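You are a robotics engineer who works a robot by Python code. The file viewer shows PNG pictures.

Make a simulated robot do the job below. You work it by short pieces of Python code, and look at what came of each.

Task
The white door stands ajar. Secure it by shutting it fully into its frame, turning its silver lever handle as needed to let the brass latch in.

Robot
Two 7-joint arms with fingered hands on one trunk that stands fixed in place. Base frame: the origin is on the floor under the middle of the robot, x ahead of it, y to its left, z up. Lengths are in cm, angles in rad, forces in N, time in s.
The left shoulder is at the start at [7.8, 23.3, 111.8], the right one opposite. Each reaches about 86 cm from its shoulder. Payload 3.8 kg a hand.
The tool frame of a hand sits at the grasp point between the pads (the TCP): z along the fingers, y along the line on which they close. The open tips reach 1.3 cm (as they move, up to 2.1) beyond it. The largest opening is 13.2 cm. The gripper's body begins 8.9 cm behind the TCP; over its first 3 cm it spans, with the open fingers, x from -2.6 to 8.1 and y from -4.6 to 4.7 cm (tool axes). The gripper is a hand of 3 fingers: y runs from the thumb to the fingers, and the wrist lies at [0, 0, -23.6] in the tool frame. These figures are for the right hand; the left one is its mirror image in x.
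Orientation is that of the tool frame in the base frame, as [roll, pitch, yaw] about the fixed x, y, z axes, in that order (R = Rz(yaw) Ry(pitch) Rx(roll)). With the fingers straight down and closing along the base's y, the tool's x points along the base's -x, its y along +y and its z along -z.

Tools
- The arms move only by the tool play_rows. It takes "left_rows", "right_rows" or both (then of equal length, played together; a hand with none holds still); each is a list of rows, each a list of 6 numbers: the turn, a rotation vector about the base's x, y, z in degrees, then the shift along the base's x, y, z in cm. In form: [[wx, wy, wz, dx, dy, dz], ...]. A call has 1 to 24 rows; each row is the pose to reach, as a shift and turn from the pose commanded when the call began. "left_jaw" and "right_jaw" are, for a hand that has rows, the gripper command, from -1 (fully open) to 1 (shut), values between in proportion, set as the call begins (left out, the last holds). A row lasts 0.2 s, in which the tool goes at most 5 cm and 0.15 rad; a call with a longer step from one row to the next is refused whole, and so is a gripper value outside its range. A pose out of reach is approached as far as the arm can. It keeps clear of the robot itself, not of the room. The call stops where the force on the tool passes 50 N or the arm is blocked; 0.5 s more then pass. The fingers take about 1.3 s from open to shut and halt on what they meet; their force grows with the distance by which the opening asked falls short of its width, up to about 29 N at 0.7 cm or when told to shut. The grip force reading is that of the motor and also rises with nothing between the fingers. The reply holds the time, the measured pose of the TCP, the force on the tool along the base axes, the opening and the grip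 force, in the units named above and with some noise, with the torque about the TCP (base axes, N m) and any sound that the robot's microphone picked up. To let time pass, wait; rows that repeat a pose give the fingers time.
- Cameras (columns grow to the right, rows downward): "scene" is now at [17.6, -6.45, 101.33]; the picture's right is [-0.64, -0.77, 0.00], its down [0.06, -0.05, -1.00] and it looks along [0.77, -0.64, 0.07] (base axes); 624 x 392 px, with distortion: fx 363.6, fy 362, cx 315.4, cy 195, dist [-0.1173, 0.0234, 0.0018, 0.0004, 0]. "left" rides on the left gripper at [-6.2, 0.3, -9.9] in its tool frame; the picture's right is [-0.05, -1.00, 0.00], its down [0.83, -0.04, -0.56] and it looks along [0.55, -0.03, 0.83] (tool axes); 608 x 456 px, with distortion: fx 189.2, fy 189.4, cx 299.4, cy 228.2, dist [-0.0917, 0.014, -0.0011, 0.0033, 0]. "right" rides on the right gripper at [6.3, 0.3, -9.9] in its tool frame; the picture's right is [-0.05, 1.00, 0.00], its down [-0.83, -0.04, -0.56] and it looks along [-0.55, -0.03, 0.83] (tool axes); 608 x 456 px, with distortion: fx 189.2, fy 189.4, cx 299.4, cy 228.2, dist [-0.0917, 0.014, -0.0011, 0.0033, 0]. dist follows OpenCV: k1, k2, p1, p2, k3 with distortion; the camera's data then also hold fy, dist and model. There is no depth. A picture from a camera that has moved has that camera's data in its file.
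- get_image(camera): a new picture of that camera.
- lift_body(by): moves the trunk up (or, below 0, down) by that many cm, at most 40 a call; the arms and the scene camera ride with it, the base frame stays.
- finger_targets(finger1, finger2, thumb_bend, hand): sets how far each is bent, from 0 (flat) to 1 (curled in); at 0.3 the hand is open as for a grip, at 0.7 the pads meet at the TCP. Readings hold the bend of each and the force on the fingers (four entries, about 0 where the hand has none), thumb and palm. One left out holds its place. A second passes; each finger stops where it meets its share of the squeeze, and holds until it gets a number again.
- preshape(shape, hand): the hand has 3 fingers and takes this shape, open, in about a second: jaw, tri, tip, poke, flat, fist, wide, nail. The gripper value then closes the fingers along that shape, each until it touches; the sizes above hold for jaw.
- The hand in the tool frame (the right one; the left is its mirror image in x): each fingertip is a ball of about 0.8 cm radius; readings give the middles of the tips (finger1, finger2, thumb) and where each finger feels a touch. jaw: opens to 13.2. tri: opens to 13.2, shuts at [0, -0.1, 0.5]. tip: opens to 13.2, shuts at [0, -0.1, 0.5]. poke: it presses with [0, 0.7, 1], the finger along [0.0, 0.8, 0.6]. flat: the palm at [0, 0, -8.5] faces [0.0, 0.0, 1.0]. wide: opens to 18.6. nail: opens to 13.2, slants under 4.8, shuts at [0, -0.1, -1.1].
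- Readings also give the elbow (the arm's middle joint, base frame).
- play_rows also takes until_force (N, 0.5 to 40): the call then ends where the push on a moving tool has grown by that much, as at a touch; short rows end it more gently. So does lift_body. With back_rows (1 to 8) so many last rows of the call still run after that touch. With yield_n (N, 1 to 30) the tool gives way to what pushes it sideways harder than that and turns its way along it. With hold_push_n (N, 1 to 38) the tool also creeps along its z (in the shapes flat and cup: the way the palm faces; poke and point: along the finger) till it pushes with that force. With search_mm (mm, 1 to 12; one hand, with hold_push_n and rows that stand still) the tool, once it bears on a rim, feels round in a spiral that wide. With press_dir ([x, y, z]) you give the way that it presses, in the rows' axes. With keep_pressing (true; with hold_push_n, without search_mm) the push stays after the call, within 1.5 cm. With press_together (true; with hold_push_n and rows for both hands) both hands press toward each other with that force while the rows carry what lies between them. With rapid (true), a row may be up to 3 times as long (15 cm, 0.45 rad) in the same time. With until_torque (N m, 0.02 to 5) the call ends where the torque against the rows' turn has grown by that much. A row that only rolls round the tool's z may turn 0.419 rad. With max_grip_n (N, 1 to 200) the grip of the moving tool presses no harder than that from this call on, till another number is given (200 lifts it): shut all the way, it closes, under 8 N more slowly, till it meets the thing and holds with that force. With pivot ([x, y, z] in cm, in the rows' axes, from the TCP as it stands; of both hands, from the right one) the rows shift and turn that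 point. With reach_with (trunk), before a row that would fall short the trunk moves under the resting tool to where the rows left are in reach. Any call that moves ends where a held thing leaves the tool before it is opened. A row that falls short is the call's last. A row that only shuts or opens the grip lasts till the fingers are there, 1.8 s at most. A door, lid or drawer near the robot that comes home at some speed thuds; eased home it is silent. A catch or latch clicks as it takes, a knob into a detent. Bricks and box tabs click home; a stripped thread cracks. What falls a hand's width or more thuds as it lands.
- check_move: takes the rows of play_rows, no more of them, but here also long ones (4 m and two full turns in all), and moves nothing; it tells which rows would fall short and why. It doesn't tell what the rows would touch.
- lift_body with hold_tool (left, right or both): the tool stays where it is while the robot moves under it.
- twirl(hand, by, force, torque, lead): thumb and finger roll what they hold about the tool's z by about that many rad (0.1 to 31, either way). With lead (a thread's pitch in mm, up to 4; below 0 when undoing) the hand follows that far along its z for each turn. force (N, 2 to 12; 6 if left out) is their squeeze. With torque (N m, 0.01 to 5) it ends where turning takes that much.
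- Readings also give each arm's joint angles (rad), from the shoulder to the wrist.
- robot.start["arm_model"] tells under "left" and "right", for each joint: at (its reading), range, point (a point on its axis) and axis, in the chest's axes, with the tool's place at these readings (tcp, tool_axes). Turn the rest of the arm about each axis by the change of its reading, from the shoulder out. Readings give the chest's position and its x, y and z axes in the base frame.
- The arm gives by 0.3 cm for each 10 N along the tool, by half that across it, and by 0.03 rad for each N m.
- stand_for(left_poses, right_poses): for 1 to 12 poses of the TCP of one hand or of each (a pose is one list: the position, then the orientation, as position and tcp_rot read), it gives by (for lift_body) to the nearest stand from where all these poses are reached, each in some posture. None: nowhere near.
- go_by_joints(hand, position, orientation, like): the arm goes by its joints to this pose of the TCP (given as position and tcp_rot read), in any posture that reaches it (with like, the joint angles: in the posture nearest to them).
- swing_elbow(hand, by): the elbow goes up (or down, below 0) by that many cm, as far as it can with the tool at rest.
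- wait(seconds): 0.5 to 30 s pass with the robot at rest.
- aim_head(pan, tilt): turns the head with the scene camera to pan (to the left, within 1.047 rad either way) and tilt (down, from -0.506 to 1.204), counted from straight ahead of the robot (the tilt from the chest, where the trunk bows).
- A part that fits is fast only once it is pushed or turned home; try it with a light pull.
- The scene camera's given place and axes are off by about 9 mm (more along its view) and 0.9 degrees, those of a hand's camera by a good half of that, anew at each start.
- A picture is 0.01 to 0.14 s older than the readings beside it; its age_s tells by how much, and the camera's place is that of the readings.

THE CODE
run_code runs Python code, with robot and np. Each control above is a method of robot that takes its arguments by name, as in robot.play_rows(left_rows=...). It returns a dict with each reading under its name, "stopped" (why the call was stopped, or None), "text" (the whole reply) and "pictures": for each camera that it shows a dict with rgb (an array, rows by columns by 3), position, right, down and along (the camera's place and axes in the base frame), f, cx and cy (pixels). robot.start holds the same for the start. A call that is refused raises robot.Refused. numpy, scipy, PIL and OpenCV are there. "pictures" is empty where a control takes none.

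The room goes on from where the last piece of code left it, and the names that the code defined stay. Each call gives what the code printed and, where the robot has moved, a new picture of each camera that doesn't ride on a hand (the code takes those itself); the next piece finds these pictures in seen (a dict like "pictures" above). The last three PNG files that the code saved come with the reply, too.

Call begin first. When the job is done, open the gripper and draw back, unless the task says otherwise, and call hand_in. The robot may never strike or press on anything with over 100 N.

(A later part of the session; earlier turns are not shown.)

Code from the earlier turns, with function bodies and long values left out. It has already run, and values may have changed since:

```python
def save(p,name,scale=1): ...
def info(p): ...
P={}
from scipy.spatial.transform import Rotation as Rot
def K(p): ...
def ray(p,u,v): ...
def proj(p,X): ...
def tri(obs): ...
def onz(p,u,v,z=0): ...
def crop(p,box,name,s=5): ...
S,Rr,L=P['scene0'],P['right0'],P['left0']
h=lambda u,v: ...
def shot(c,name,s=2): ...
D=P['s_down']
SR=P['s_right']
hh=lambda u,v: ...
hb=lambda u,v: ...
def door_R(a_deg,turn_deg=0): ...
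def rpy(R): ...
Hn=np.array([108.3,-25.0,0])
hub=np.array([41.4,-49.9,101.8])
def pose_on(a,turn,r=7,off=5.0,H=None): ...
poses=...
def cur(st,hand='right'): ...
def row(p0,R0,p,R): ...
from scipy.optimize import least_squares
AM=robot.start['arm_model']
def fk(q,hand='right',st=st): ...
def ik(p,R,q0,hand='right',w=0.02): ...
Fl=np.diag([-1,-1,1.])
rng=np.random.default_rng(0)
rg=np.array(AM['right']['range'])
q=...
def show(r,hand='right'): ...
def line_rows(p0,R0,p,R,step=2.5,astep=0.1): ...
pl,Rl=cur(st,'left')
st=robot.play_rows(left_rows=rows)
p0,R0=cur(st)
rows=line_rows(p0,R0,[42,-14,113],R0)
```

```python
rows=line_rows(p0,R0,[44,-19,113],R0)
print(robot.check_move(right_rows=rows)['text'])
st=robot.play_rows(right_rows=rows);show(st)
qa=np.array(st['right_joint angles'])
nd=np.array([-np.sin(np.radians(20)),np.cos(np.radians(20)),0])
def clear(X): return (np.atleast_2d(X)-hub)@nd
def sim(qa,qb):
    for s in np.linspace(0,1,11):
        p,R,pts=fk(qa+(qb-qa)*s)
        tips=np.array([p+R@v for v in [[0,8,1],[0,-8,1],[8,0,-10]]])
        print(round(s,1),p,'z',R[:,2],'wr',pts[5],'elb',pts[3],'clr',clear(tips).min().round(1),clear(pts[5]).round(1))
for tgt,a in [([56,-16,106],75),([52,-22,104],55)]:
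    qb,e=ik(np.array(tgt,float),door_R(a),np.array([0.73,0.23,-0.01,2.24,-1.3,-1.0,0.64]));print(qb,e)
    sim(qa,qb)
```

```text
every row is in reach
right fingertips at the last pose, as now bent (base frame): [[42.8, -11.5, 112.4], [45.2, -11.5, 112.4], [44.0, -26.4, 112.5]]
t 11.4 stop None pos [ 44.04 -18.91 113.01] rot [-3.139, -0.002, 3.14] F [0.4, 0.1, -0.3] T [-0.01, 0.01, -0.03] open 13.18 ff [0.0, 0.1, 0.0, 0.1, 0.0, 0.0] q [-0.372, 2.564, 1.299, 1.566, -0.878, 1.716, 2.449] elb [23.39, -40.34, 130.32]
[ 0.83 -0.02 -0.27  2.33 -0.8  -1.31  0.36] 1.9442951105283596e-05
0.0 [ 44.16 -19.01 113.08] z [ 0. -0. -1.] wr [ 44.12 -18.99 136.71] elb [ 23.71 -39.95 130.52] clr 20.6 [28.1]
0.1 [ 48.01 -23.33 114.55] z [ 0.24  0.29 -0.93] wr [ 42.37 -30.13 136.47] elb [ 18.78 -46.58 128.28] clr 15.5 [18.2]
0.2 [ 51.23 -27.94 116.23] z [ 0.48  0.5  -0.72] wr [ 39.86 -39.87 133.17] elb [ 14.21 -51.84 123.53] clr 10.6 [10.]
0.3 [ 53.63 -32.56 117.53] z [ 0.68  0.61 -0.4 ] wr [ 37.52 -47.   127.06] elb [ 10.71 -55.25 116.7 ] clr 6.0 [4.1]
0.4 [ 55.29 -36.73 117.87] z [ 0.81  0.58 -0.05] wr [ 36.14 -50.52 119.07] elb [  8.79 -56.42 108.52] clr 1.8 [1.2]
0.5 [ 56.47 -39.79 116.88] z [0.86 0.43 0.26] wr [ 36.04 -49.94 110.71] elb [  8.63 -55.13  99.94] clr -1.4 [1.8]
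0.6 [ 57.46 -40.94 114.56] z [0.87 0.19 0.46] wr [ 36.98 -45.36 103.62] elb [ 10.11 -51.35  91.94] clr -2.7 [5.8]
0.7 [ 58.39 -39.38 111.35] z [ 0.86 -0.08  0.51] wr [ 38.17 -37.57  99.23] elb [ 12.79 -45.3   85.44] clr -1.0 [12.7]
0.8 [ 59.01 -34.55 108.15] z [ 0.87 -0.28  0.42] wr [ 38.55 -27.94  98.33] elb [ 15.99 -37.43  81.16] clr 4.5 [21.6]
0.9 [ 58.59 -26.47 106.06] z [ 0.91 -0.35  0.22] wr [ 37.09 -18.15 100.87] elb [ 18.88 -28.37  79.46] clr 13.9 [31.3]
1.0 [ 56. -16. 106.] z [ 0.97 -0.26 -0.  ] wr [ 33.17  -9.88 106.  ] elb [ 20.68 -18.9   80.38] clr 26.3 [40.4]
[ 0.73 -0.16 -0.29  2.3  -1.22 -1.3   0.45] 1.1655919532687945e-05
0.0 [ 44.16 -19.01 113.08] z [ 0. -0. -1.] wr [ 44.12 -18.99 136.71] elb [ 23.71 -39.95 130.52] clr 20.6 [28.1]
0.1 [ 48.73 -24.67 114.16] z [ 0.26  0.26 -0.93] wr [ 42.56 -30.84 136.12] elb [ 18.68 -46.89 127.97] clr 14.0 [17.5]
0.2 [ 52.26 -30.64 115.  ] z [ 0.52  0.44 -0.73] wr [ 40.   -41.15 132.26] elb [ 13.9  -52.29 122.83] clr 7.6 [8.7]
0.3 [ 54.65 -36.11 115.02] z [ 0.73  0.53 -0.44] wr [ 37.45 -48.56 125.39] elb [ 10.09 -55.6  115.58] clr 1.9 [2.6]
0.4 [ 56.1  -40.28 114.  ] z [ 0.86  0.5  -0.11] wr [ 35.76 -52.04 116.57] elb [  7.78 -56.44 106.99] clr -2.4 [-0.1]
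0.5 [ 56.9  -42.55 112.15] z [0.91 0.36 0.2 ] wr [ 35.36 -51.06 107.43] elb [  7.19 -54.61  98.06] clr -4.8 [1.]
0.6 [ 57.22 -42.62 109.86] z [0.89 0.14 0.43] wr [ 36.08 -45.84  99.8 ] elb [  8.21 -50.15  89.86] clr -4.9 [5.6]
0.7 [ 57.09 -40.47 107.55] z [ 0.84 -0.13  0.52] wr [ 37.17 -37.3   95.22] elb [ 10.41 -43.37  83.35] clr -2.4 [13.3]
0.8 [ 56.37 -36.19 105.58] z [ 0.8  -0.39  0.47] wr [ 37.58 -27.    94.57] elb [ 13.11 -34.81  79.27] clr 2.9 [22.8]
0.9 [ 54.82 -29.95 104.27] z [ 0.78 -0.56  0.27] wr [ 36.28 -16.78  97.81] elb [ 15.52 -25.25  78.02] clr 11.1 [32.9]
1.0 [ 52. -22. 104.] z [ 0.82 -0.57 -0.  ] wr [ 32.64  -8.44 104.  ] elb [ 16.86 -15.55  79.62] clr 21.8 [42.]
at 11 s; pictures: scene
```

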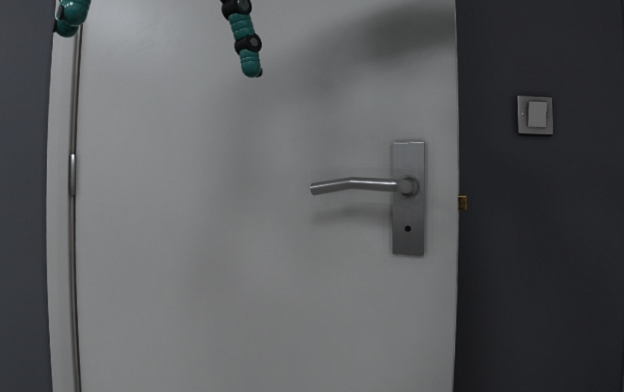

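```python
qb,e=ik(np.array([58,-14,106.]),door_R(75),np.array([0.73,0.23,-0.01,2.24,-1.3,-1.0,0.64]))
wa=fk(qa)[2][5];wb=fk(qb)[2][5]
way=[qa]
N=6
for k in range(1,N):
    s=k/N;ql=qa+(qb-qa)*s;w=wa+(wb-wa)*s+np.array([2,3,0])*np.sin(np.pi*s)
    f=lambda x:np.r_[fk(np.r_[x,ql[4:]])[2][5]-w,1.0*(x-ql[:4])]
    x=least_squares(f,np.clip(ql[:4],rg[:4,0]+.1,rg[:4,1]-.1),bounds=(rg[:4,0]+.08,rg[:4,1]-.08)).x
    way.append(np.r_[x,ql[4:]])
way.append(qb)
for a,b in zip(way[:-1],way[1:]):
    for s in [0.5,1]:
        q=a+(b-a)*s;p,R,pts=fk(q)
        tips=np.array([p+R@v for v in [[0,8,1],[0,-8,1],[8,0,-10]]])
        print(q,p,'z',R[:,2],'wr',pts[5],'elb',pts[3],'clr',clear(tips).min().round(1),clear(pts[5]).round(1))
```

```text
[-0.5   2.52  1.42  1.68 -0.87  1.47  2.28] [ 44.7  -13.26 110.64] z [ 0.06  0.22 -0.97] wr [ 43.24 -18.45 133.65] elb [ 24.6  -41.26 128.54] clr 25.7 [28.9]
[-0.63  2.49  1.55  1.79 -0.87  1.22  2.11] [ 44.21  -7.75 110.06] z [ 0.1   0.44 -0.89] wr [ 41.85 -18.25 131.1 ] elb [ 25.12 -42.62 126.57] clr 31.7 [29.6]
[-0.67  2.49  1.55  1.86 -0.87  0.97  1.93] [ 44.73  -3.37 110.04] z [ 0.15  0.6  -0.79] wr [ 41.28 -17.51 128.66] elb [ 25.5  -42.76 125.91] clr 36.0 [30.5]
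[-0.71  2.49  1.55  1.92 -0.86  0.72  1.76] [ 44.83   0.46 110.8 ] z [ 0.18  0.73 -0.66] wr [ 40.53 -16.87 126.29] elb [ 25.86 -42.9  125.24] clr 38.0 [31.3]
[ 0.37  1.44  0.65  1.97 -0.86  0.47  1.59] [ 51.51 -31.57 127.32] z [0.72 0.67 0.2 ] wr [ 34.58 -47.37 122.62] elb [ 11.51 -55.9  105.61] clr 8.1 [4.7]
[ 1.44  0.39 -0.25  2.02 -0.86  0.22  1.42] [ 38.92   4.46 139.45] z [-0.12  0.63  0.77] wr [ 41.65 -10.47 121.33] elb [ 37.04 -26.23  96.34] clr 50.3 [37.]
[ 1.36  0.33 -0.25  2.06 -0.85 -0.02  1.25] [ 43.24   1.78 139.2 ] z [0.1  0.48 0.87] wr [ 40.87  -9.66 118.66] elb [ 35.63 -24.96  93.51] clr 46.9 [38.]
[ 1.29  0.26 -0.26  2.1  -0.85 -0.27  1.08] [ 47.77  -1.45 137.18] z [0.33 0.32 0.89] wr [ 39.89  -9.01 116.22] elb [ 33.92 -23.68  90.86] clr 43.1 [38.9]
[ 1.19  0.18 -0.26  2.14 -0.85 -0.52  0.9 ] [ 52.51  -5.08 132.49] z [0.58 0.15 0.8 ] wr [ 38.87  -8.54 113.51] elb [ 31.52 -22.25  87.97] clr 37.9 [39.7]
[ 1.1   0.11 -0.27  2.17 -0.84 -0.77  0.73] [ 56.14  -8.62 125.85] z [ 0.78 -0.02  0.62] wr [ 37.67  -8.24 111.11] elb [ 28.81 -20.78  85.45] clr 32.7 [40.4]
[ 0.99  0.02 -0.27  2.2  -0.84 -1.02  0.56] [ 58.43 -11.69 116.37] z [ 0.93 -0.16  0.34] wr [ 36.5   -7.98 108.37] elb [ 25.27 -19.06  82.97] clr 29.0 [41.1]
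[ 0.87 -0.07 -0.27  2.23 -0.83 -1.27  0.39] [ 58. -14. 106.] z [ 0.97 -0.26 -0.  ] wr [ 35.17  -7.88 106.  ] elb [ 21.51 -17.27  81.12] clr 27.5 [41.6]
at 11 s; pictures: none, as the robot has not moved
```

```python
way=[qa,np.array([-0.1,2.3,1.1,2.0,-0.87,1.1,2.1]),np.array([0.4,1.85,0.65,2.3,-0.86,0.6,1.7]),np.array([1.0,1.25,0.05,2.3,-0.85,0.1,1.3]),np.array([1.15,0.6,-0.27,2.27,-0.85,-0.5,0.85]),qb]
for a,b in zip(way[:-1],way[1:]):
    for s in [0.25,0.5,0.75,1]:
        q=a+(b-a)*s;p,R,pts=fk(q)
        tips=np.array([p+R@v for v in [[0,8,1],[0,-8,1],[8,0,-10]]])
        print(q,p,'z',R[:,2],'wr',pts[5],'elb',pts[3],'clr',clear(tips).min().round(1),clear(pts[5]).round(1))
    print()
```

```text
[-0.3   2.5   1.25  1.67 -0.88  1.56  2.36] [ 44.24 -17.91 112.94] z [ 0.1   0.09 -0.99] wr [ 41.83 -20.04 136.36] elb [ 21.97 -41.67 130.68] clr 21.4 [27.9]
[-0.24  2.43  1.2   1.78 -0.87  1.41  2.27] [ 44.04 -16.58 112.93] z [ 0.19  0.19 -0.96] wr [ 39.54 -21.08 135.7 ] elb [ 20.27 -43.36 130.54] clr 22.6 [27.7]
[-0.17  2.37  1.15  1.89 -0.87  1.25  2.19] [ 43.5  -15.04 113.07] z [ 0.26  0.3  -0.92] wr [ 37.26 -22.06 134.76] elb [ 18.64 -45.   130.11] clr 24.4 [27.6]
[-0.1   2.3   1.1   2.   -0.87  1.1   2.1 ] [ 42.57 -13.31 113.38] z [ 0.32  0.41 -0.85] wr [ 34.99 -22.96 133.58] elb [ 17.13 -46.57 129.41] clr 26.6 [27.5]

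[ 0.02  2.19  0.99  2.08 -0.87  0.98  2.  ] [ 42.48 -13.82 114.94] z [ 0.39  0.52 -0.76] wr [ 33.25 -26.1  132.9 ] elb [ 14.87 -49.09 127.61] clr 26.4 [25.1]
[ 0.15  2.08  0.88  2.15 -0.86  0.85  1.9 ] [ 42.04 -13.77 116.5 ] z [ 0.44  0.63 -0.64] wr [ 31.68 -28.68 131.63] elb [ 13.23 -51.3  125.13] clr 27.0 [23.3]
[ 0.28  1.96  0.76  2.22 -0.86  0.72  1.8 ] [ 41.21 -13.17 118.15] z [ 0.46  0.74 -0.5 ] wr [ 30.34 -30.55 129.91] elb [ 12.33 -53.11 122.12] clr 28.4 [22.]
[ 0.4   1.85  0.65  2.3  -0.86  0.6   1.7 ] [ 39.91 -12.07 119.95] z [ 0.45  0.83 -0.34] wr [ 29.26 -31.61 127.91] elb [ 12.24 -54.43 118.78] clr 29.4 [21.3]

[ 0.55  1.7   0.5   2.3  -0.86  0.47  1.6 ] [ 40.93 -12.84 123.74] z [ 0.46  0.88 -0.1 ] wr [ 30.16 -33.74 126.11] elb [ 13.33 -55.35 114.11] clr 29.0 [19.]
[ 0.7   1.55  0.35  2.3  -0.85  0.35  1.5 ] [ 41.59 -13.16 127.14] z [0.42 0.9  0.13] wr [ 31.57 -34.34 124.06] elb [ 15.68 -55.17 109.64] clr 29.4 [18.]
[ 0.85  1.4   0.2   2.3  -0.85  0.22  1.4 ] [ 41.93 -12.75 130.15] z [0.36 0.87 0.34] wr [ 33.32 -33.27 122.16] elb [ 19.08 -53.83 105.78] clr 30.5 [18.4]
[ 1.    1.25  0.05  2.3  -0.85  0.1   1.3 ] [ 41.85 -11.35 132.83] z [0.29 0.81 0.51] wr [ 35.05 -30.51 120.79] elb [ 23.21 -51.32 102.87] clr 32.3 [20.4]

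[ 1.04  1.09 -0.03  2.29 -0.85 -0.05  1.19] [ 43.58 -11.93 134.02] z [0.29 0.69 0.67] wr [ 36.68 -28.13 118.26] elb [ 25.82 -48.37  99.11] clr 31.3 [22.1]
[ 1.07  0.93 -0.11  2.29 -0.85 -0.2   1.07] [ 45.41 -12.01 134.45] z [0.32 0.54 0.78] wr [ 37.79 -24.84 116.12] elb [ 28.16 -44.62  95.86] clr 30.6 [24.8]
[ 1.11  0.76 -0.19  2.28 -0.85 -0.35  0.96] [ 47.15 -11.31 134.22] z [0.38 0.4  0.83] wr [ 38.23 -20.83 114.51] elb [ 30.11 -40.19  93.21] clr 30.7 [28.4]
[ 1.15  0.6  -0.27  2.27 -0.85 -0.5   0.85] [ 48.56  -9.67 133.49] z [0.45 0.28 0.85] wr [ 37.88 -16.33 113.49] elb [ 31.56 -35.23  91.19] clr 32.0 [32.8]

[ 1.08  0.43 -0.27  2.26 -0.85 -0.69  0.74] [ 52.86 -12.28 128.94] z [0.64 0.08 0.76] wr [ 37.64 -14.16 110.96] elb [ 29.98 -30.97  87.44] clr 28.1 [34.9]
[ 1.01  0.27 -0.27  2.25 -0.84 -0.88  0.62] [ 56.25 -14.1  122.44] z [ 0.81 -0.09  0.58] wr [ 37.04 -12.   108.83] elb [ 27.67 -26.49  84.42] clr 25.7 [37.1]
[ 0.94  0.1  -0.27  2.24 -0.84 -1.08  0.51] [ 58.11 -14.75 114.53] z [ 0.93 -0.21  0.31] wr [ 36.18  -9.88 107.17] elb [ 24.78 -21.9   82.27] clr 25.5 [39.4]
[ 0.87 -0.07 -0.27  2.23 -0.83 -1.27  0.39] [ 58. -14. 106.] z [ 0.97 -0.26 -0.  ] wr [ 35.17  -7.88 106.  ] elb [ 21.51 -17.27  81.12] clr 27.5 [41.6]
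at 11 s; pictures: none, as the robot has not moved
```

```python
def Ron(R): return Rot.from_matrix(R).as_matrix()
for q in way[1:]:
    p,R,_=fk(q,st=st)
    st=robot.go_by_joints(hand='right',position=list(p),orientation=list(rpy(Ron(R))),like=list(q))
    show(st)
    if st['stopped'] or np.abs(np.array(st['right_joint angles'])-q).max()>0.35:
        print('deviates',q);break
print(st['chest position'])
```

```text
t 13.0 stop None pos [ 42.47 -13.3  113.43] rot [2.898, 0.494, -2.724] F [0.0, -0.3, 0.7] T [-0.01, 0.03, 0.01] open 13.18 ff [0.1, 0.1, 0.0, 0.0, 0.1, 0.0] q [-0.042, 2.313, 1.031, 2.004, -0.845, 1.077, 2.082] elb [16.68, -46.59, 130.07]
t 14.6 stop None pos [ 39.8  -12.04 120.26] rot [2.589, 1.164, -2.661] F [-0.2, -0.8, 0.6] T [-0.01, -0.01, 0.01] open 13.18 ff [0.0, 0.0, 0.0, 0.0, 0.1, 0.0] q [0.365, 1.861, 0.679, 2.297, -0.848, 0.59, 1.686] elb [12.11, -54.52, 119.06]
Traceback (most recent call last):
  File "code10", line 5, in <module>
    st=robot.go_by_joints(hand='right',position=list(p),orientation=list(rpy(Ron(R))),like=list(q))
Refused: it found no way there; nothing moved
at 15 s; pictures: scene
```

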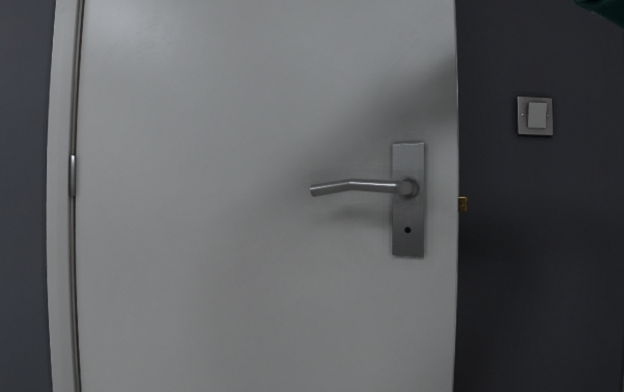

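```python
st=robot.swing_elbow(hand='right',by=-12);show(st);print(st['text'][:300])
```

```text
t 16.5 stop None pos [ 39.66 -12.06 120.17] rot [2.589, 1.164, -2.661] F [-0.5, 0.2, 0.5] T [0.0, 0.01, -0.01] open 13.18 ff [0.0, 0.0, 0.1, 0.1, 0.0, 0.0] q [1.112, 1.347, 0.239, 2.34, -1.286, 1.094, 2.059] elb [23.08, -52.02, 107.25]
t: 16.5
left_position: [39.9, 29.85, 107.54]
left_tcp_rot: [-3.141, -0.001, 3.141]
left_force: [-0.6, -0.5, 0.3]
left_ft_torque: [-0.01, 0.01, 0.01]
left_opening: 13.18
left_finger_force: 0.1
left_shape: jaw
left_bend: [0.3, 0.3, 0.3]
left_finger forces: [0.1, 0.1, 0.0, 0.0, 0.0, 0.0]
left_fingertip
at 17 s; pictures: scene
```

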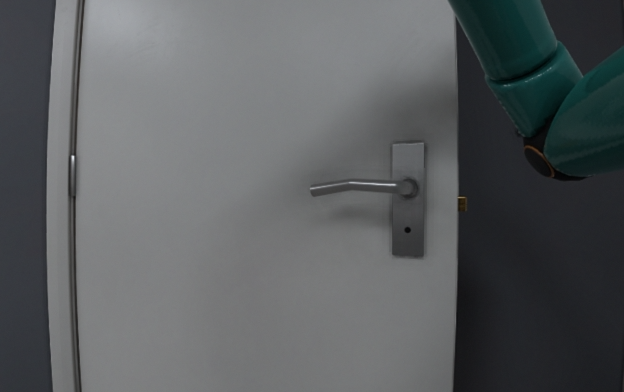

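```python
ud=np.array([np.cos(np.radians(20)),np.sin(np.radians(20)),0])
def ddoor(X):
    X=np.atleast_2d(X);c=np.array([35.3,-52.2,0]);s=np.clip((X-c)@ud,-1.5,78);d=(X-c-s[:,None]*ud);return np.linalg.norm(d[:,:2],axis=1)
def sim(qa,qb,n=8):
    for s in np.linspace(0,1,n+1):
        q=qa+(qb-qa)*s;p,R,pts=fk(q)
        tips=np.array([p+R@v for v in [[0,8,1],[0,-8,1],[8,0,-10]]])
        arm=np.array([pts[3]+(pts[5]-pts[3])*k for k in np.linspace(0,1,6)])
        print(q,p,'z',R[:,2],'elb',pts[3],'tips',ddoor(tips).min().round(1),'arm',ddoor(arm).min().round(1))
qa=np.array(st['right_joint angles'])
qm=np.array([1.0,0.45,-0.27,2.3,-1.0,0.5,1.3])
sim(qa,qm);print();sim(qm,qb)
```

```text
[ 1.11  1.35  0.24  2.34 -1.29  1.09  2.06] [ 39.97 -12.03 120.02] z [ 0.45  0.83 -0.34] elb [ 22.98 -52.17 107.24] tips 29.5 arm 10.7
[ 1.1   1.23  0.18  2.33 -1.25  1.02  1.96] [ 39.35  -9.38 119.14] z [ 0.32  0.91 -0.26] elb [ 24.66 -50.72 104.11] tips 31.3 arm 9.4
[ 1.08  1.12  0.11  2.33 -1.21  0.95  1.87] [ 38.5   -6.87 118.7 ] z [ 0.2   0.96 -0.16] elb [ 26.05 -48.93 101.01] tips 33.4 arm 8.7
[ 1.07  1.01  0.05  2.32 -1.18  0.87  1.77] [ 37.52  -4.57 118.67] z [ 0.09  0.99 -0.05] elb [ 27.15 -46.8   98.01] tips 35.8 arm 9.0
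[ 1.06  0.9  -0.02  2.32 -1.14  0.8   1.68] [ 36.47  -2.49 118.99] z [0.   1.   0.08] elb [ 27.93 -44.36  95.14] tips 38.5 arm 10.3
[ 1.04  0.79 -0.08  2.31 -1.11  0.72  1.58] [ 35.44  -0.65 119.59] z [-0.07  0.98  0.21] elb [ 28.4  -41.64  92.46] tips 41.3 arm 12.4
[ 1.03  0.67 -0.14  2.31 -1.07  0.65  1.49] [ 34.44   0.98 120.43] z [-0.13  0.93  0.34] elb [ 28.56 -38.68  90.01] tips 44.1 arm 15.0
[ 1.01  0.56 -0.21  2.3  -1.04  0.57  1.39] [ 33.52   2.41 121.43] z [-0.16  0.87  0.46] elb [ 28.41 -35.53  87.82] tips 47.1 arm 18.0
[ 1.    0.45 -0.27  2.3  -1.    0.5   1.3 ] [ 32.68   3.69 122.55] z [-0.17  0.8   0.58] elb [ 27.96 -32.21  85.95] tips 49.9 arm 21.3

[ 1.    0.45 -0.27  2.3  -1.    0.5   1.3 ] [ 32.68   3.69 122.55] z [-0.17  0.8   0.58] elb [ 27.96 -32.21  85.95] tips 49.9 arm 21.3
[ 0.98  0.39 -0.27  2.29 -0.98  0.28  1.19] [ 36.65   1.72 125.74] z [0.   0.68 0.74] elb [ 27.4  -30.4   84.91] tips 50.0 arm 23.2
[ 0.97  0.32 -0.27  2.28 -0.96  0.06  1.07] [ 41.04  -0.96 127.42] z [0.19 0.53 0.83] elb [ 26.75 -28.56  83.99] tips 46.4 arm 25.1
[ 0.95  0.26 -0.27  2.27 -0.94 -0.16  0.96] [ 45.56  -4.   127.44] z [0.39 0.36 0.85] elb [ 26.03 -26.7   83.19] tips 41.1 arm 27.1
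[ 0.94  0.19 -0.27  2.27 -0.92 -0.38  0.85] [ 49.83  -7.07 125.74] z [0.58 0.19 0.79] elb [ 25.24 -24.82  82.51] tips 36.1 arm 29.2
[ 0.92  0.13 -0.27  2.26 -0.9  -0.61  0.73] [ 53.52  -9.83 122.45] z [0.74 0.03 0.67] elb [ 24.38 -22.93  81.96] tips 31.9 arm 31.2
[ 0.9   0.06 -0.27  2.25 -0.88 -0.83  0.62] [ 56.27 -12.02 117.8 ] z [ 0.87 -0.1   0.48] elb [ 23.47 -21.04  81.54] tips 29.0 arm 33.3
[ 0.89 -0.   -0.27  2.24 -0.85 -1.05  0.5 ] [ 57.83 -13.45 112.17] z [ 0.95 -0.2   0.26] elb [ 22.51 -19.15  81.26] tips 27.5 arm 35.4
[ 0.87 -0.07 -0.27  2.23 -0.83 -1.27  0.39] [ 58. -14. 106.] z [ 0.97 -0.26 -0.  ] elb [ 21.51 -17.27  81.12] tips 27.6 arm 37.5
at 17 s; pictures: none, as the robot has not moved
```

```python
qm=np.array([0.72,0.7,0.05,2.3,-1.1,0.45,1.45])
sim(qa,qm);print();sim(qm,qb)
```

```text
[ 1.11  1.35  0.24  2.34 -1.29  1.09  2.06] [ 39.97 -12.03 120.02] z [ 0.45  0.83 -0.34] elb [ 22.98 -52.17 107.24] tips 29.5 arm 10.7
[ 1.06  1.27  0.22  2.33 -1.26  1.01  1.98] [ 39.95 -10.52 119.42] z [ 0.37  0.89 -0.26] elb [ 23.66 -51.41 104.48] tips 30.5 arm 10.2
[ 1.01  1.19  0.19  2.33 -1.24  0.93  1.91] [ 39.97  -9.32 119.07] z [ 0.3   0.94 -0.17] elb [ 24.03 -50.52 101.68] tips 31.5 arm 10.1
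[ 0.97  1.1   0.17  2.32 -1.22  0.85  1.83] [ 40.11  -8.44 118.91] z [ 0.25  0.97 -0.06] elb [ 24.1  -49.48  98.87] tips 32.5 arm 10.3
[ 0.92  1.02  0.14  2.32 -1.19  0.77  1.75] [ 40.42  -7.9  118.85] z [0.22 0.97 0.05] elb [ 23.87 -48.3   96.08] tips 33.5 arm 10.9
[ 0.87  0.94  0.12  2.31 -1.17  0.69  1.68] [ 40.93  -7.68 118.83] z [0.2  0.96 0.17] elb [ 23.36 -46.98  93.37] tips 34.4 arm 12.0
[ 0.82  0.86  0.1   2.31 -1.15  0.61  1.6 ] [ 41.66  -7.77 118.74] z [0.21 0.93 0.29] elb [ 22.57 -45.52  90.76] tips 35.2 arm 13.4
[ 0.77  0.78  0.07  2.3  -1.12  0.53  1.53] [ 42.59  -8.16 118.5 ] z [0.24 0.89 0.39] elb [ 21.53 -43.93  88.3 ] tips 35.9 arm 14.9
[ 0.72  0.7   0.05  2.3  -1.1   0.45  1.45] [ 43.72  -8.8  118.03] z [0.28 0.83 0.49] elb [ 20.26 -42.21  86.01] tips 36.3 arm 16.8

[ 0.72  0.7   0.05  2.3  -1.1   0.45  1.45] [ 43.72  -8.8  118.03] z [0.28 0.83 0.49] elb [ 20.26 -42.21  86.01] tips 36.3 arm 16.8
[ 0.74  0.6   0.01  2.29 -1.07  0.24  1.32] [ 45.93 -10.67 121.09] z [0.36 0.66 0.66] elb [ 20.82 -39.45  84.39] tips 33.5 arm 18.6
[ 0.76  0.51 -0.03  2.28 -1.03  0.02  1.19] [ 48.4  -13.08 122.72] z [0.45 0.46 0.77] elb [ 21.3  -36.52  83.05] tips 30.0 arm 20.5
[ 0.78  0.41 -0.07  2.27 -1.   -0.19  1.05] [ 51.01 -15.49 122.79] z [0.56 0.25 0.79] elb [ 21.67 -33.45  82.  ] tips 26.5 arm 22.8
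[ 0.8   0.32 -0.11  2.27 -0.97 -0.41  0.92] [ 53.57 -17.41 121.33] z [0.67 0.06 0.74] elb [ 21.92 -30.29  81.23] tips 23.7 arm 25.4
[ 0.82  0.22 -0.15  2.26 -0.93 -0.62  0.79] [ 55.82 -18.41 118.55] z [ 0.78 -0.1   0.62] elb [ 22.05 -27.05  80.77] tips 22.2 arm 28.3
[ 0.83  0.12 -0.19  2.25 -0.9  -0.84  0.66] [ 57.48 -18.22 114.79] z [ 0.87 -0.21  0.44] elb [ 22.02 -23.78  80.59] tips 22.3 arm 31.3
[ 0.85  0.03 -0.23  2.24 -0.87 -1.05  0.52] [ 58.29 -16.72 110.46] z [ 0.94 -0.26  0.23] elb [ 21.85 -20.51  80.71] tips 24.1 arm 34.4
[ 0.87 -0.07 -0.27  2.23 -0.83 -1.27  0.39] [ 58. -14. 106.] z [ 0.97 -0.26 -0.  ] elb [ 21.51 -17.27  81.12] tips 27.6 arm 37.5
at 17 s; pictures: none, as the robot has not moved
```

```python
for q in [qm,qb]:
    p,R,_=fk(q,st=st)
    st=robot.go_by_joints(hand='right',position=list(p),orientation=list(rpy(Ron(R))),like=list(q))
    show(st)
    if st['stopped'] or np.abs(np.array(st['right_joint angles'])-q).max()>0.35:
        print('deviates',q);break
shot('right','r1')
```

```text
Traceback (most recent call last):
  File "code14", line 4, in <module>
    st=robot.go_by_joints(hand='right',position=list(p),orientation=list(rpy(Ron(R))),like=list(q))
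Refused: it found no way there; nothing moved
at 17 s; pictures: scene
```

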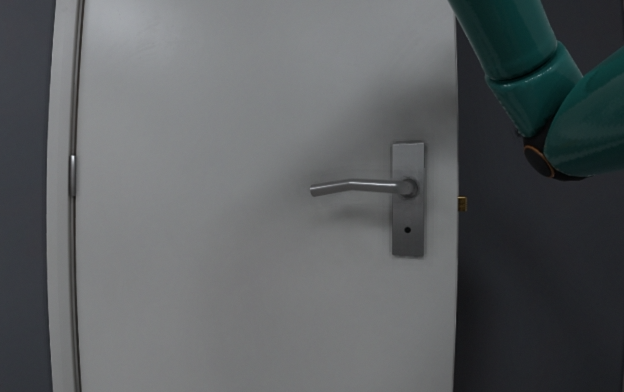

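```python
p0,R0=cur(st)
p,R,_=fk(qm)
print(robot.check_move(right_rows=[row(p0,R0,p,Ron(R))])['text'])
p,R,_=fk(qb)
print(robot.check_move(right_rows=[row(p0,R0,p,Ron(R))])['text'])
qm=np.array([0.7,0.65,-0.1,2.1,-1.1,0.6,1.5])
sim(qa,qm)
p,R,_=fk(qm)
print(robot.check_move(right_rows=[row(p0,R0,p,Ron(R))])['text'])
```

```text
every row is in reach
right fingertips at the last pose, as now bent (base frame): [[37.1, -7.8, 121.1], [38.1, -9.1, 122.8], [50.5, -8.4, 114.4]]
right hand would fall short: row 1 (row 1: joint 4, 7 at its end (1 is at the shoulder); short by 18.0 cm and 1.553 rad; another posture of the arm reaches the last pose; with reach_with the robot looks for a place from which the rows are in reach)
right fingertips at the last pose, as now bent (base frame): [[59.0, -13.0, 113.3], [58.3, -15.3, 113.3], [58.6, -14.1, 98.4]]
[ 1.11  1.35  0.24  2.34 -1.29  1.09  2.06] [ 39.97 -12.03 120.02] z [ 0.45  0.83 -0.34] elb [ 22.98 -52.17 107.24] tips 29.5 arm 10.7
[ 1.06  1.26  0.2   2.31 -1.26  1.03  1.99] [ 40.89 -10.87 118.67] z [ 0.37  0.89 -0.28] elb [ 23.74 -51.32 104.25] tips 30.0 arm 10.0
[ 1.01  1.17  0.15  2.28 -1.24  0.97  1.92] [ 41.85  -9.85 117.34] z [ 0.3   0.93 -0.21] elb [ 24.15 -50.3  101.21] tips 30.6 arm 9.8
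[ 0.96  1.09  0.11  2.25 -1.22  0.91  1.85] [ 42.86  -8.93 115.97] z [ 0.25  0.96 -0.12] elb [ 24.21 -49.1   98.17] tips 31.4 arm 10.1
[ 0.91  1.    0.07  2.22 -1.19  0.85  1.78] [ 43.92  -8.11 114.51] z [ 0.22  0.97 -0.03] elb [ 23.92 -47.74  95.17] tips 32.3 arm 10.9
[ 0.85  0.91  0.03  2.19 -1.17  0.79  1.71] [ 45.03  -7.36 112.92] z [0.21 0.97 0.07] elb [ 23.3  -46.22  92.26] tips 33.3 arm 12.1
[ 0.8   0.82 -0.02  2.16 -1.15  0.72  1.64] [ 46.15  -6.66 111.15] z [0.22 0.96 0.16] elb [ 22.36 -44.53  89.5 ] tips 34.5 arm 13.7
[ 0.75  0.74 -0.06  2.13 -1.12  0.66  1.57] [ 47.25  -5.96 109.17] z [0.25 0.94 0.24] elb [ 21.14 -42.68  86.92] tips 35.8 arm 15.6
[ 0.7   0.65 -0.1   2.1  -1.1   0.6   1.5 ] [ 48.27  -5.23 106.98] z [0.29 0.9  0.31] elb [ 19.66 -40.69  84.57] tips 37.3 arm 17.8
every row is in reach
right fingertips at the last pose, as now bent (base frame): [[42.8, -4.6, 111.9], [44.5, -5.6, 113.3], [53.6, -4.6, 101.5]]
at 17 s; pictures: scene
```

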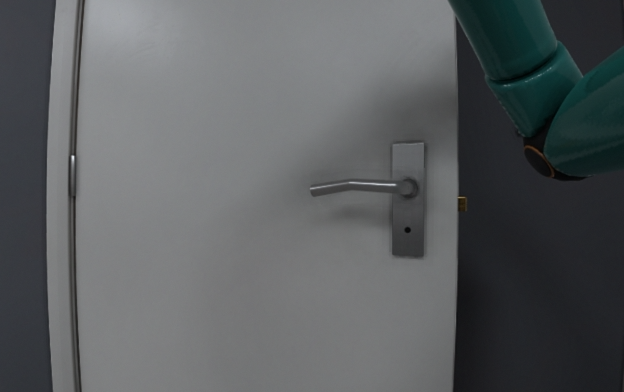

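```python
def goq(q):
    global st
    p,R,_=fk(q,st=st)
    try:
        st=robot.go_by_joints(hand='right',position=list(p),orientation=list(rpy(Ron(R))),like=list(q));show(st);return True
    except robot.Refused as e:
        print('refused',e);return False
goq(qm)
```

```text
refused it found no way there; nothing moved
at 17 s; pictures: scene
```

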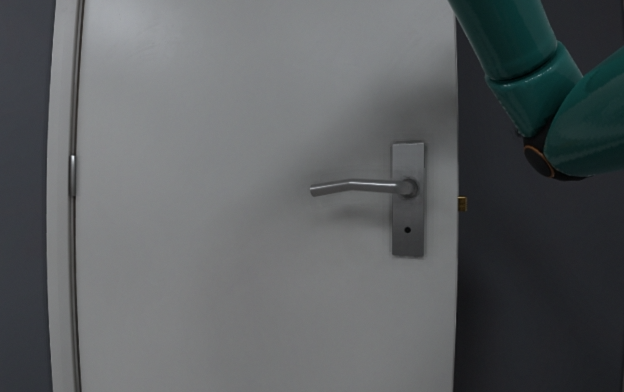

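```python
pt,Rt,_=fk(qm);Rt=Ron(Rt)
def interp(p0,R0,p,R,s): return p0+(p-p0)*s,Rot.from_rotvec(Rot.from_matrix(R@R0.T).as_rotvec()*s).as_matrix()@R0
def goto(p,R,step=2.0,astep=0.08,**kw):
    global st
    p0,R0=cur(st);rows=line_rows(p0,R0,p,R,step,astep)
    assert len(rows)<=24,len(rows)
    st=robot.play_rows(right_rows=rows,**kw);show(st);return st
pa,Ra=cur(st)
for s in [0.2,0.4,0.6,0.8,1]:
    goto(*interp(pa,Ra,pt,Rt,s))
    d=ddoor(st['right_elbow'])[0];print('   elbow clr',d)
    if d<9.5 or st['stopped']:break
```

```text
t 17.5 stop None pos [ 41.71 -10.74 117.33] rot [2.119, 1.137, -3.06] F [0.1, 1.2, 0.6] T [-0.02, 0.04, -0.03] open 13.18 ff [0.0, 0.0, 0.0, 0.0, 0.1, 0.0] q [0.969, 1.203, 0.213, 2.358, -1.361, 0.967, 2.051] elb [23.1, -51.05, 101.34]
   elbow clr 10.91786240862694
t 18.5 stop None pos [ 42.99  -9.28 114.86] rot [1.766, 1.056, 2.942] F [-0.3, 0.0, 0.5] T [-0.02, -0.03, 0.03] open 13.18 ff [0.0, 0.0, 0.1, 0.0, 0.0, 0.0] q [0.878, 1.052, 0.159, 2.349, -1.41, 0.869, 2.016] elb [22.75, -49.12, 96.36]
   elbow clr 11.705543086578244
t 19.5 stop None pos [ 44.62  -7.82 112.42] rot [1.513, 0.928, 2.76] F [0.4, -0.4, -0.7] T [0.02, 0.03, 0.01] open 13.18 ff [0.1, 0.1, 0.0, 0.1, 0.0, 0.0] q [0.806, 0.897, 0.08, 2.302, -1.414, 0.775, 1.936] elb [22.27, -46.43, 91.22]
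   elbow clr 13.210283272301398
t 20.6 stop None pos [ 46.76  -6.88 109.74] rot [1.317, 0.792, 2.648] F [0.5, -0.8, 0.6] T [-0.01, -0.02, 0.0] open 13.18 ff [0.0, 0.1, 0.1, 0.1, 0.1, 0.0] q [0.745, 0.716, 0.026, 2.199, -1.321, 0.733, 1.745] elb [20.82, -42.4, 86.6]
   elbow clr 16.64919051386087
t 21.7 stop None pos [ 48.24  -4.97 107.01] rot [1.166, 0.634, 2.574] F [0.3, 0.6, 0.5] T [0.0, 0.01, -0.01] open 13.18 ff [0.0, 0.0, 0.0, 0.1, 0.0, 0.1] q [0.693, 0.527, -0.026, 2.107, -1.237, 0.705, 1.587] elb [19.4, -37.67, 82.61]
   elbow clr 20.886986858713684
at 22 s; pictures: scene
```

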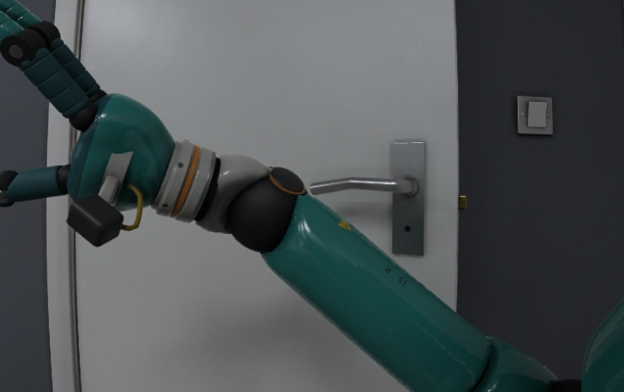

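```python
qa=np.array(st['right_joint angles'])
qb2=np.array([0.85,0.0,-0.27,2.18,-0.9,-1.25,0.42])
sim(qa,qb2)
if goq(qb2): shot('right','r1')
```

```text
[ 0.69  0.53 -0.03  2.11 -1.24  0.7   1.59] [ 48.15  -5.   107.16] z [0.3  0.9  0.32] elb [ 19.34 -37.54  82.55] tips 37.6 arm 20.2
[ 0.71  0.46 -0.06  2.12 -1.19  0.46  1.44] [ 50.33  -5.99 111.67] z [0.4  0.76 0.51] elb [ 19.81 -35.42  81.8 ] tips 37.3 arm 21.9
[ 0.73  0.4  -0.09  2.13 -1.15  0.22  1.3 ] [ 52.49  -8.04 114.95] z [0.5  0.58 0.65] elb [ 20.23 -33.23  81.19] tips 34.2 arm 23.8
[ 0.75  0.33 -0.12  2.13 -1.11 -0.03  1.15] [ 54.58 -10.67 116.69] z [0.6  0.37 0.71] elb [ 20.61 -31.    80.74] tips 30.4 arm 25.4
[ 0.77  0.26 -0.15  2.14 -1.07 -0.27  1.  ] [ 56.51 -13.35 116.8 ] z [0.7  0.16 0.69] elb [ 20.92 -28.74  80.43] tips 26.8 arm 27.3
[ 0.79  0.2  -0.18  2.15 -1.03 -0.52  0.86] [ 58.12 -15.62 115.33] z [ 0.8  -0.03  0.6 ] elb [ 21.18 -26.44  80.27] tips 23.9 arm 29.2
[ 0.81  0.13 -0.21  2.16 -0.98 -0.76  0.71] [ 59.21 -17.06 112.52] z [ 0.87 -0.18  0.45] elb [ 21.35 -24.14  80.25] tips 22.3 arm 31.2
[ 0.83  0.07 -0.24  2.17 -0.94 -1.01  0.57] [ 59.56 -17.43 108.74] z [ 0.92 -0.29  0.25] elb [ 21.45 -21.83  80.38] tips 22.4 arm 33.3
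[ 0.85  0.   -0.27  2.18 -0.9  -1.25  0.42] [ 58.97 -16.64 104.41] z [ 0.94 -0.34  0.02] elb [ 21.47 -19.53  80.65] tips 24.0 arm 35.4
t 25.9 stop None pos [ 58.95 -16.67 104.17] rot [1.551, 0.09, 1.218] F [-0.2, 0.1, -0.3] T [-0.04, 0.0, 0.06] open 13.18 ff [0.0, 0.1, 0.0, 0.0, 0.0, 0.1] q [1.529, 0.883, -1.169, 2.21, -0.283, -1.981, 1.414] elb [35.72, -38.63, 103.0]
at 26 s; pictures: scene, r1.png
```

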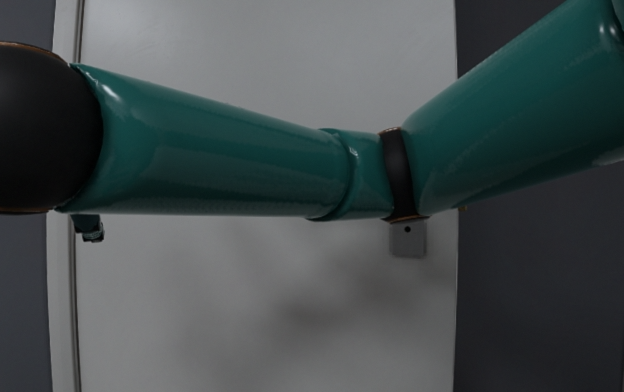

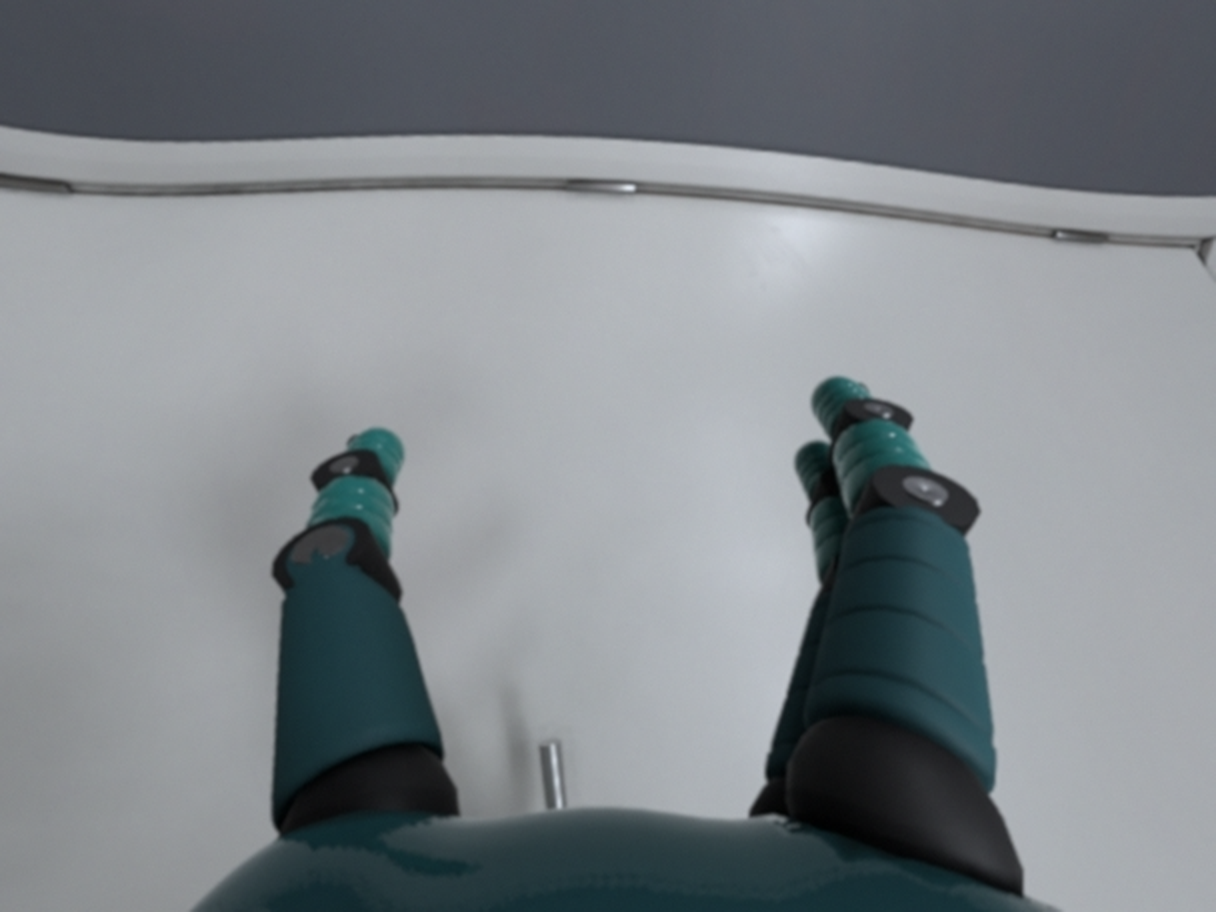

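```python
qa=np.array(st['right_joint angles']);_,_,pts=fk(qa)
sh=pts[1];ax=pts[5]-sh;ax/=np.linalg.norm(ax)
for a in [0,15,30,45,60,75]:
    for sg in [1,-1]:
        e=sh+Rot.from_rotvec(ax*np.radians(a*sg)).apply(pts[3]-sh)
        if e[2]<=pts[3][2]+1e-6: print(a,e,np.linalg.norm(e-[39.8,-45.3,101.6]).round(1),ddoor(e))
st=robot.swing_elbow(hand='right',by=-10);show(st)
st=robot.swing_elbow(hand='right',by=-12);show(st)
```

```text
0 [ 35.72 -38.44 102.78] 8.1 [12.78]
0 [ 35.72 -38.44 102.78] 8.1 [12.78]
15 [ 33.73 -37.39  96.31] 11.3 [14.45]
30 [ 31.1  -34.82  90.52] 17.6 [17.77]
45 [ 28.   -30.9   85.82] 24.4 [22.51]
60 [ 24.66 -25.9   82.53] 31.1 [28.35]
75 [ 21.29 -20.16  80.87] 37.5 [34.9]
t 26.9 stop None pos [ 59.02 -16.79 104.22] rot [1.554, 0.087, 1.219] F [0.7, -0.2, -0.1] T [-0.04, -0.02, -0.04] open 13.18 ff [0.0, 0.0, 0.0, 0.0, 0.0, 0.0] q [1.215, 0.681, -0.796, 2.196, -0.546, -1.824, 1.045] elb [32.09, -36.03, 92.84]
t 28.6 stop None pos [ 59.02 -16.81 104.21] rot [1.55, 0.091, 1.219] F [0.2, -0.1, -0.4] T [0.01, -0.01, 0.0] open 13.18 ff [0.0, 0.0, 0.0, 0.1, 0.0, 0.0] q [0.874, 0.096, -0.326, 2.176, -0.88, -1.328, 0.496] elb [22.76, -22.03, 81.22]
at 29 s; pictures: scene
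```

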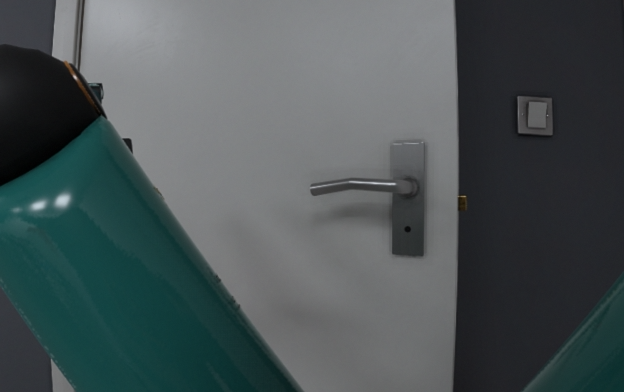

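```python
pa,Ra=cur(st)
pt,Rt=pose_on(20,0,r=7,off=15)
print(robot.check_move(right_rows=[row(pa,Ra,*x) for x in poses])['text'])
for s in [0.33,0.66,1]:
    goto(*interp(pa,Ra,pt,Rt,s))
    if ddoor(st['right_elbow'])[0]<14 or st['stopped']:break
shot('right','r2')
```

```text
every row is in reach
right fingertips at the last pose, as now bent (base frame): [[54.3, -60.6, 109.2], [52.6, -62.4, 109.2], [53.4, -61.4, 94.3]]
t 29.8 stop None pos [ 53.63 -21.84 103.08] rot [1.546, 0.056, 0.935] F [-0.6, -0.8, -0.4] T [-0.01, -0.02, 0.0] open 13.18 ff [0.0, 0.1, 0.0, 0.1, 0.1, 0.0] q [0.798, 0.038, -0.358, 2.225, -1.189, -1.452, 0.55] elb [19.65, -21.04, 80.02]
t 31.0 stop None pos [ 48.18 -27.81 103.  ] rot [1.555, 0.032, 0.642] F [0.0, -0.5, 0.0] T [-0.02, -0.01, -0.01] open 13.18 ff [0.0, 0.1, 0.1, 0.0, 0.0, 0.0] q [0.77, 0.019, -0.33, 2.258, -1.422, -1.59, 0.555] elb [19.43, -20.9, 79.33]
t 32.2 stop None pos [ 42.85 -33.76 101.85] rot [1.572, -0.003, 0.355] F [0.5, 0.2, 0.5] T [-0.02, 0.04, -0.02] open 13.18 ff [0.0, 0.0, 0.0, 0.1, 0.0, 0.1] q [0.726, 0.033, -0.251, 2.269, -1.592, -1.693, 0.602] elb [18.02, -21.51, 79.06]
at 32 s; pictures: scene, r2.png
```

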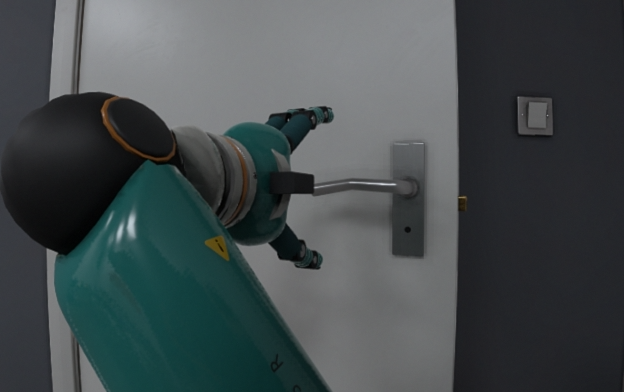

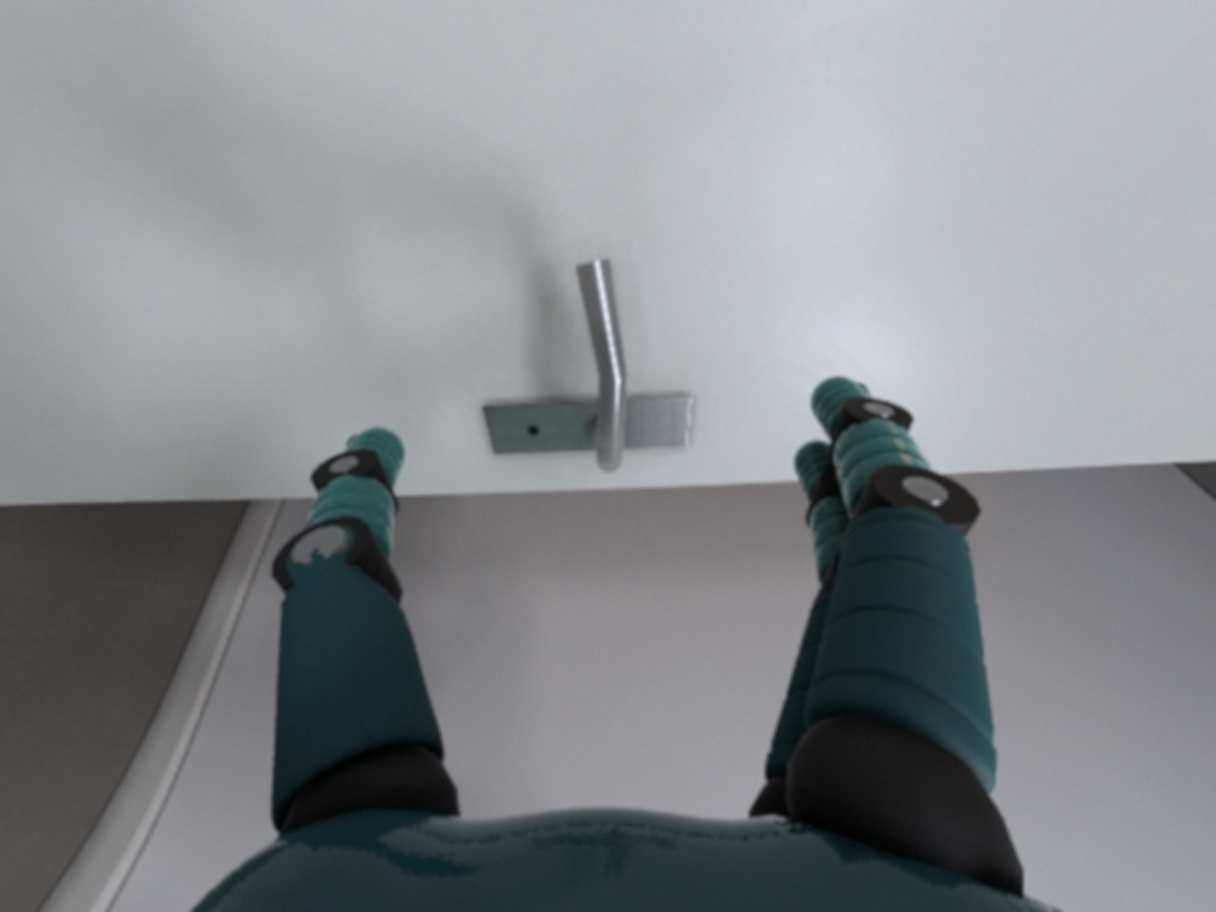

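```python
R2=P['r2'];R1=P['r1']
print('tip',tri([(S,*hh(138,368)),(Rr,*hb(803,728)),(R2,*h(593,263)),(R1,*h(551,743))]), tri([(Rr,*hb(803,728)),(R2,*h(593,263))]))
print('kink',tri([(S,*hh(330,335)),(Rr,*hb(735,622)),(R2,*h(613,378))]),tri([(Rr,*hb(735,622)),(R2,*h(613,378))]))
print('elbow',tri([(S,*hh(605,352)),(Rr,*hb(600,418)),(R2,*h(609,459))]),tri([(Rr,*hb(600,418)),(R2,*h(609,459))]))
print('key',tri([(S,*h(912,526)),(Rr,*h(479,439)),(R2,*h(533,430))]),tri([(Rr,*h(479,439)),(R2,*h(533,430))]))
print('TL',tri([(Rr,*h(446,563)),(R2,*h(692,394))]),'TR',tri([(Rr,*h(405,518)),(R2,*h(690,445))]),'BL',tri([(Rr,*h(499,438)),(R2,*h(483,406))]),'BR',tri([(Rr,*h(476,402)),(R2,*h(494,453))]))
print('hinge knuckle',tri([(R1,*h(601,187)),(SR,*h(146,351))]))
o,d=ray(R1,*h(601,187));print(o+d*(109-o[0])/d[0])
o,d=ray(SR,*h(146,351));print(o+d*(109-o[0])/d[0])
o,d=ray(D,*h(497,392));print(o+d*(109-o[0])/d[0])
crop(R2,(220,110,380,260),'a.png',6)
```

```text
tip (array([ 50.43, -41.18, 101.6 ]), array([0.47, 0.27, 0.2 , 0.19])) (array([ 50.37, -41.27, 101.79]), array([0.16, 0.16]))
kink (array([ 45.24, -42.47, 102.35]), array([0.4 , 0.47, 0.43])) (array([ 45.08, -42.52, 102.66]), array([0.37, 0.37]))
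elbow (array([ 39.75, -45.22, 101.77]), array([0.31, 0.17, 0.19])) (array([ 39.81, -45.08, 101.96]), array([0.01, 0.01]))
key (array([ 41.3 , -49.73,  96.26]), array([0.24, 0.11, 0.2 ])) (array([ 41.21, -49.73,  96.43]), array([0.07, 0.07]))
TL (array([ 43.23, -49.27, 107.98]), array([0.03, 0.03])) TR (array([ 39.31, -50.45, 108.11]), array([0.01, 0.01])) BL (array([ 43.21, -49.2 ,  93.02]), array([0.05, 0.05])) BR (array([ 39.43, -50.52,  93.01]), array([0.06, 0.06]))
hinge knuckle (array([105.98, -24.05, 104.98]), array([0.16, 0.16]))
[109.   -25.01 105.2 ]
[109.   -24.58 104.97]
[109.   -24.4   24.99]
at 32 s; pictures: a.png
```

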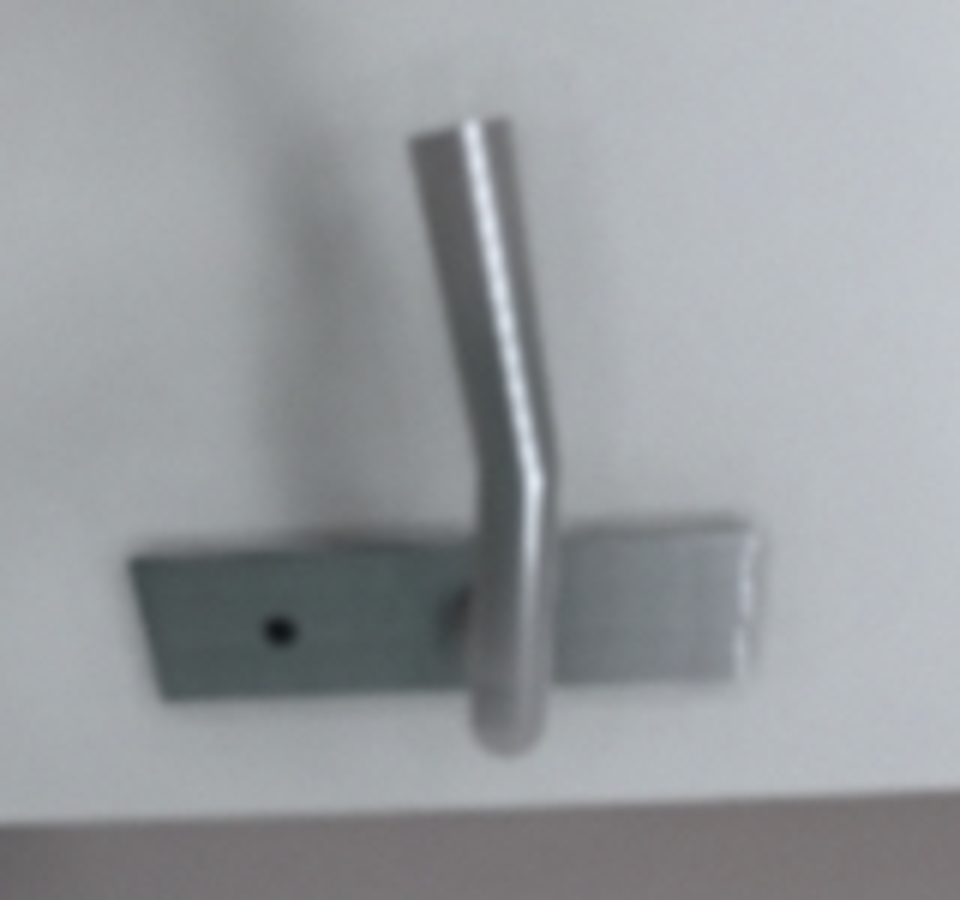

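```python
hub=np.array([41.3,-49.8,101.9]);Hn=np.array([108.6,-24.7,0])
Rg=door_R(20,3)
bar=np.array([47.6,-42.0,102.1])
goto(bar-Rg[:,2]*4,Rg,step=1.0,right_jaw=0.0)
shot('right','r3')
goto(bar+Rg[:,2]*0.4,Rg,step=0.5,until_force=5)
print(st['right_fingertips'])
shot('right','r4')
```

```text
t 33.9 stop None pos [ 46.46 -38.27 101.88] rot [1.575, 0.047, 0.343] F [0.0, -0.5, 1.0] T [0.01, 0.02, -0.02] open 6.36 ff [0.1, 0.0, 0.0, 0.1, 0.0, 0.0] q [0.773, 0.099, -0.089, 2.194, -1.449, -1.627, 0.585] elb [20.16, -23.89, 79.78]
t 36.0 stop None pos [ 47.74 -42.26 102.09] rot [1.572, 0.056, 0.349] F [0.3, 0.2, 0.9] T [-0.03, -0.02, -0.03] open 6.57 ff [0.0, 0.0, 0.0, 0.0, 0.0, 0.0] q [0.771, 0.173, 0.012, 2.185, -1.325, -1.576, 0.585] elb [20.61, -26.49, 80.03]
[[1.22, 4.14, 0.61], [-1.21, 4.08, 0.44], [0.0, -4.21, 0.4]]
at 36 s; pictures: scene, r3.png, r4.png
```

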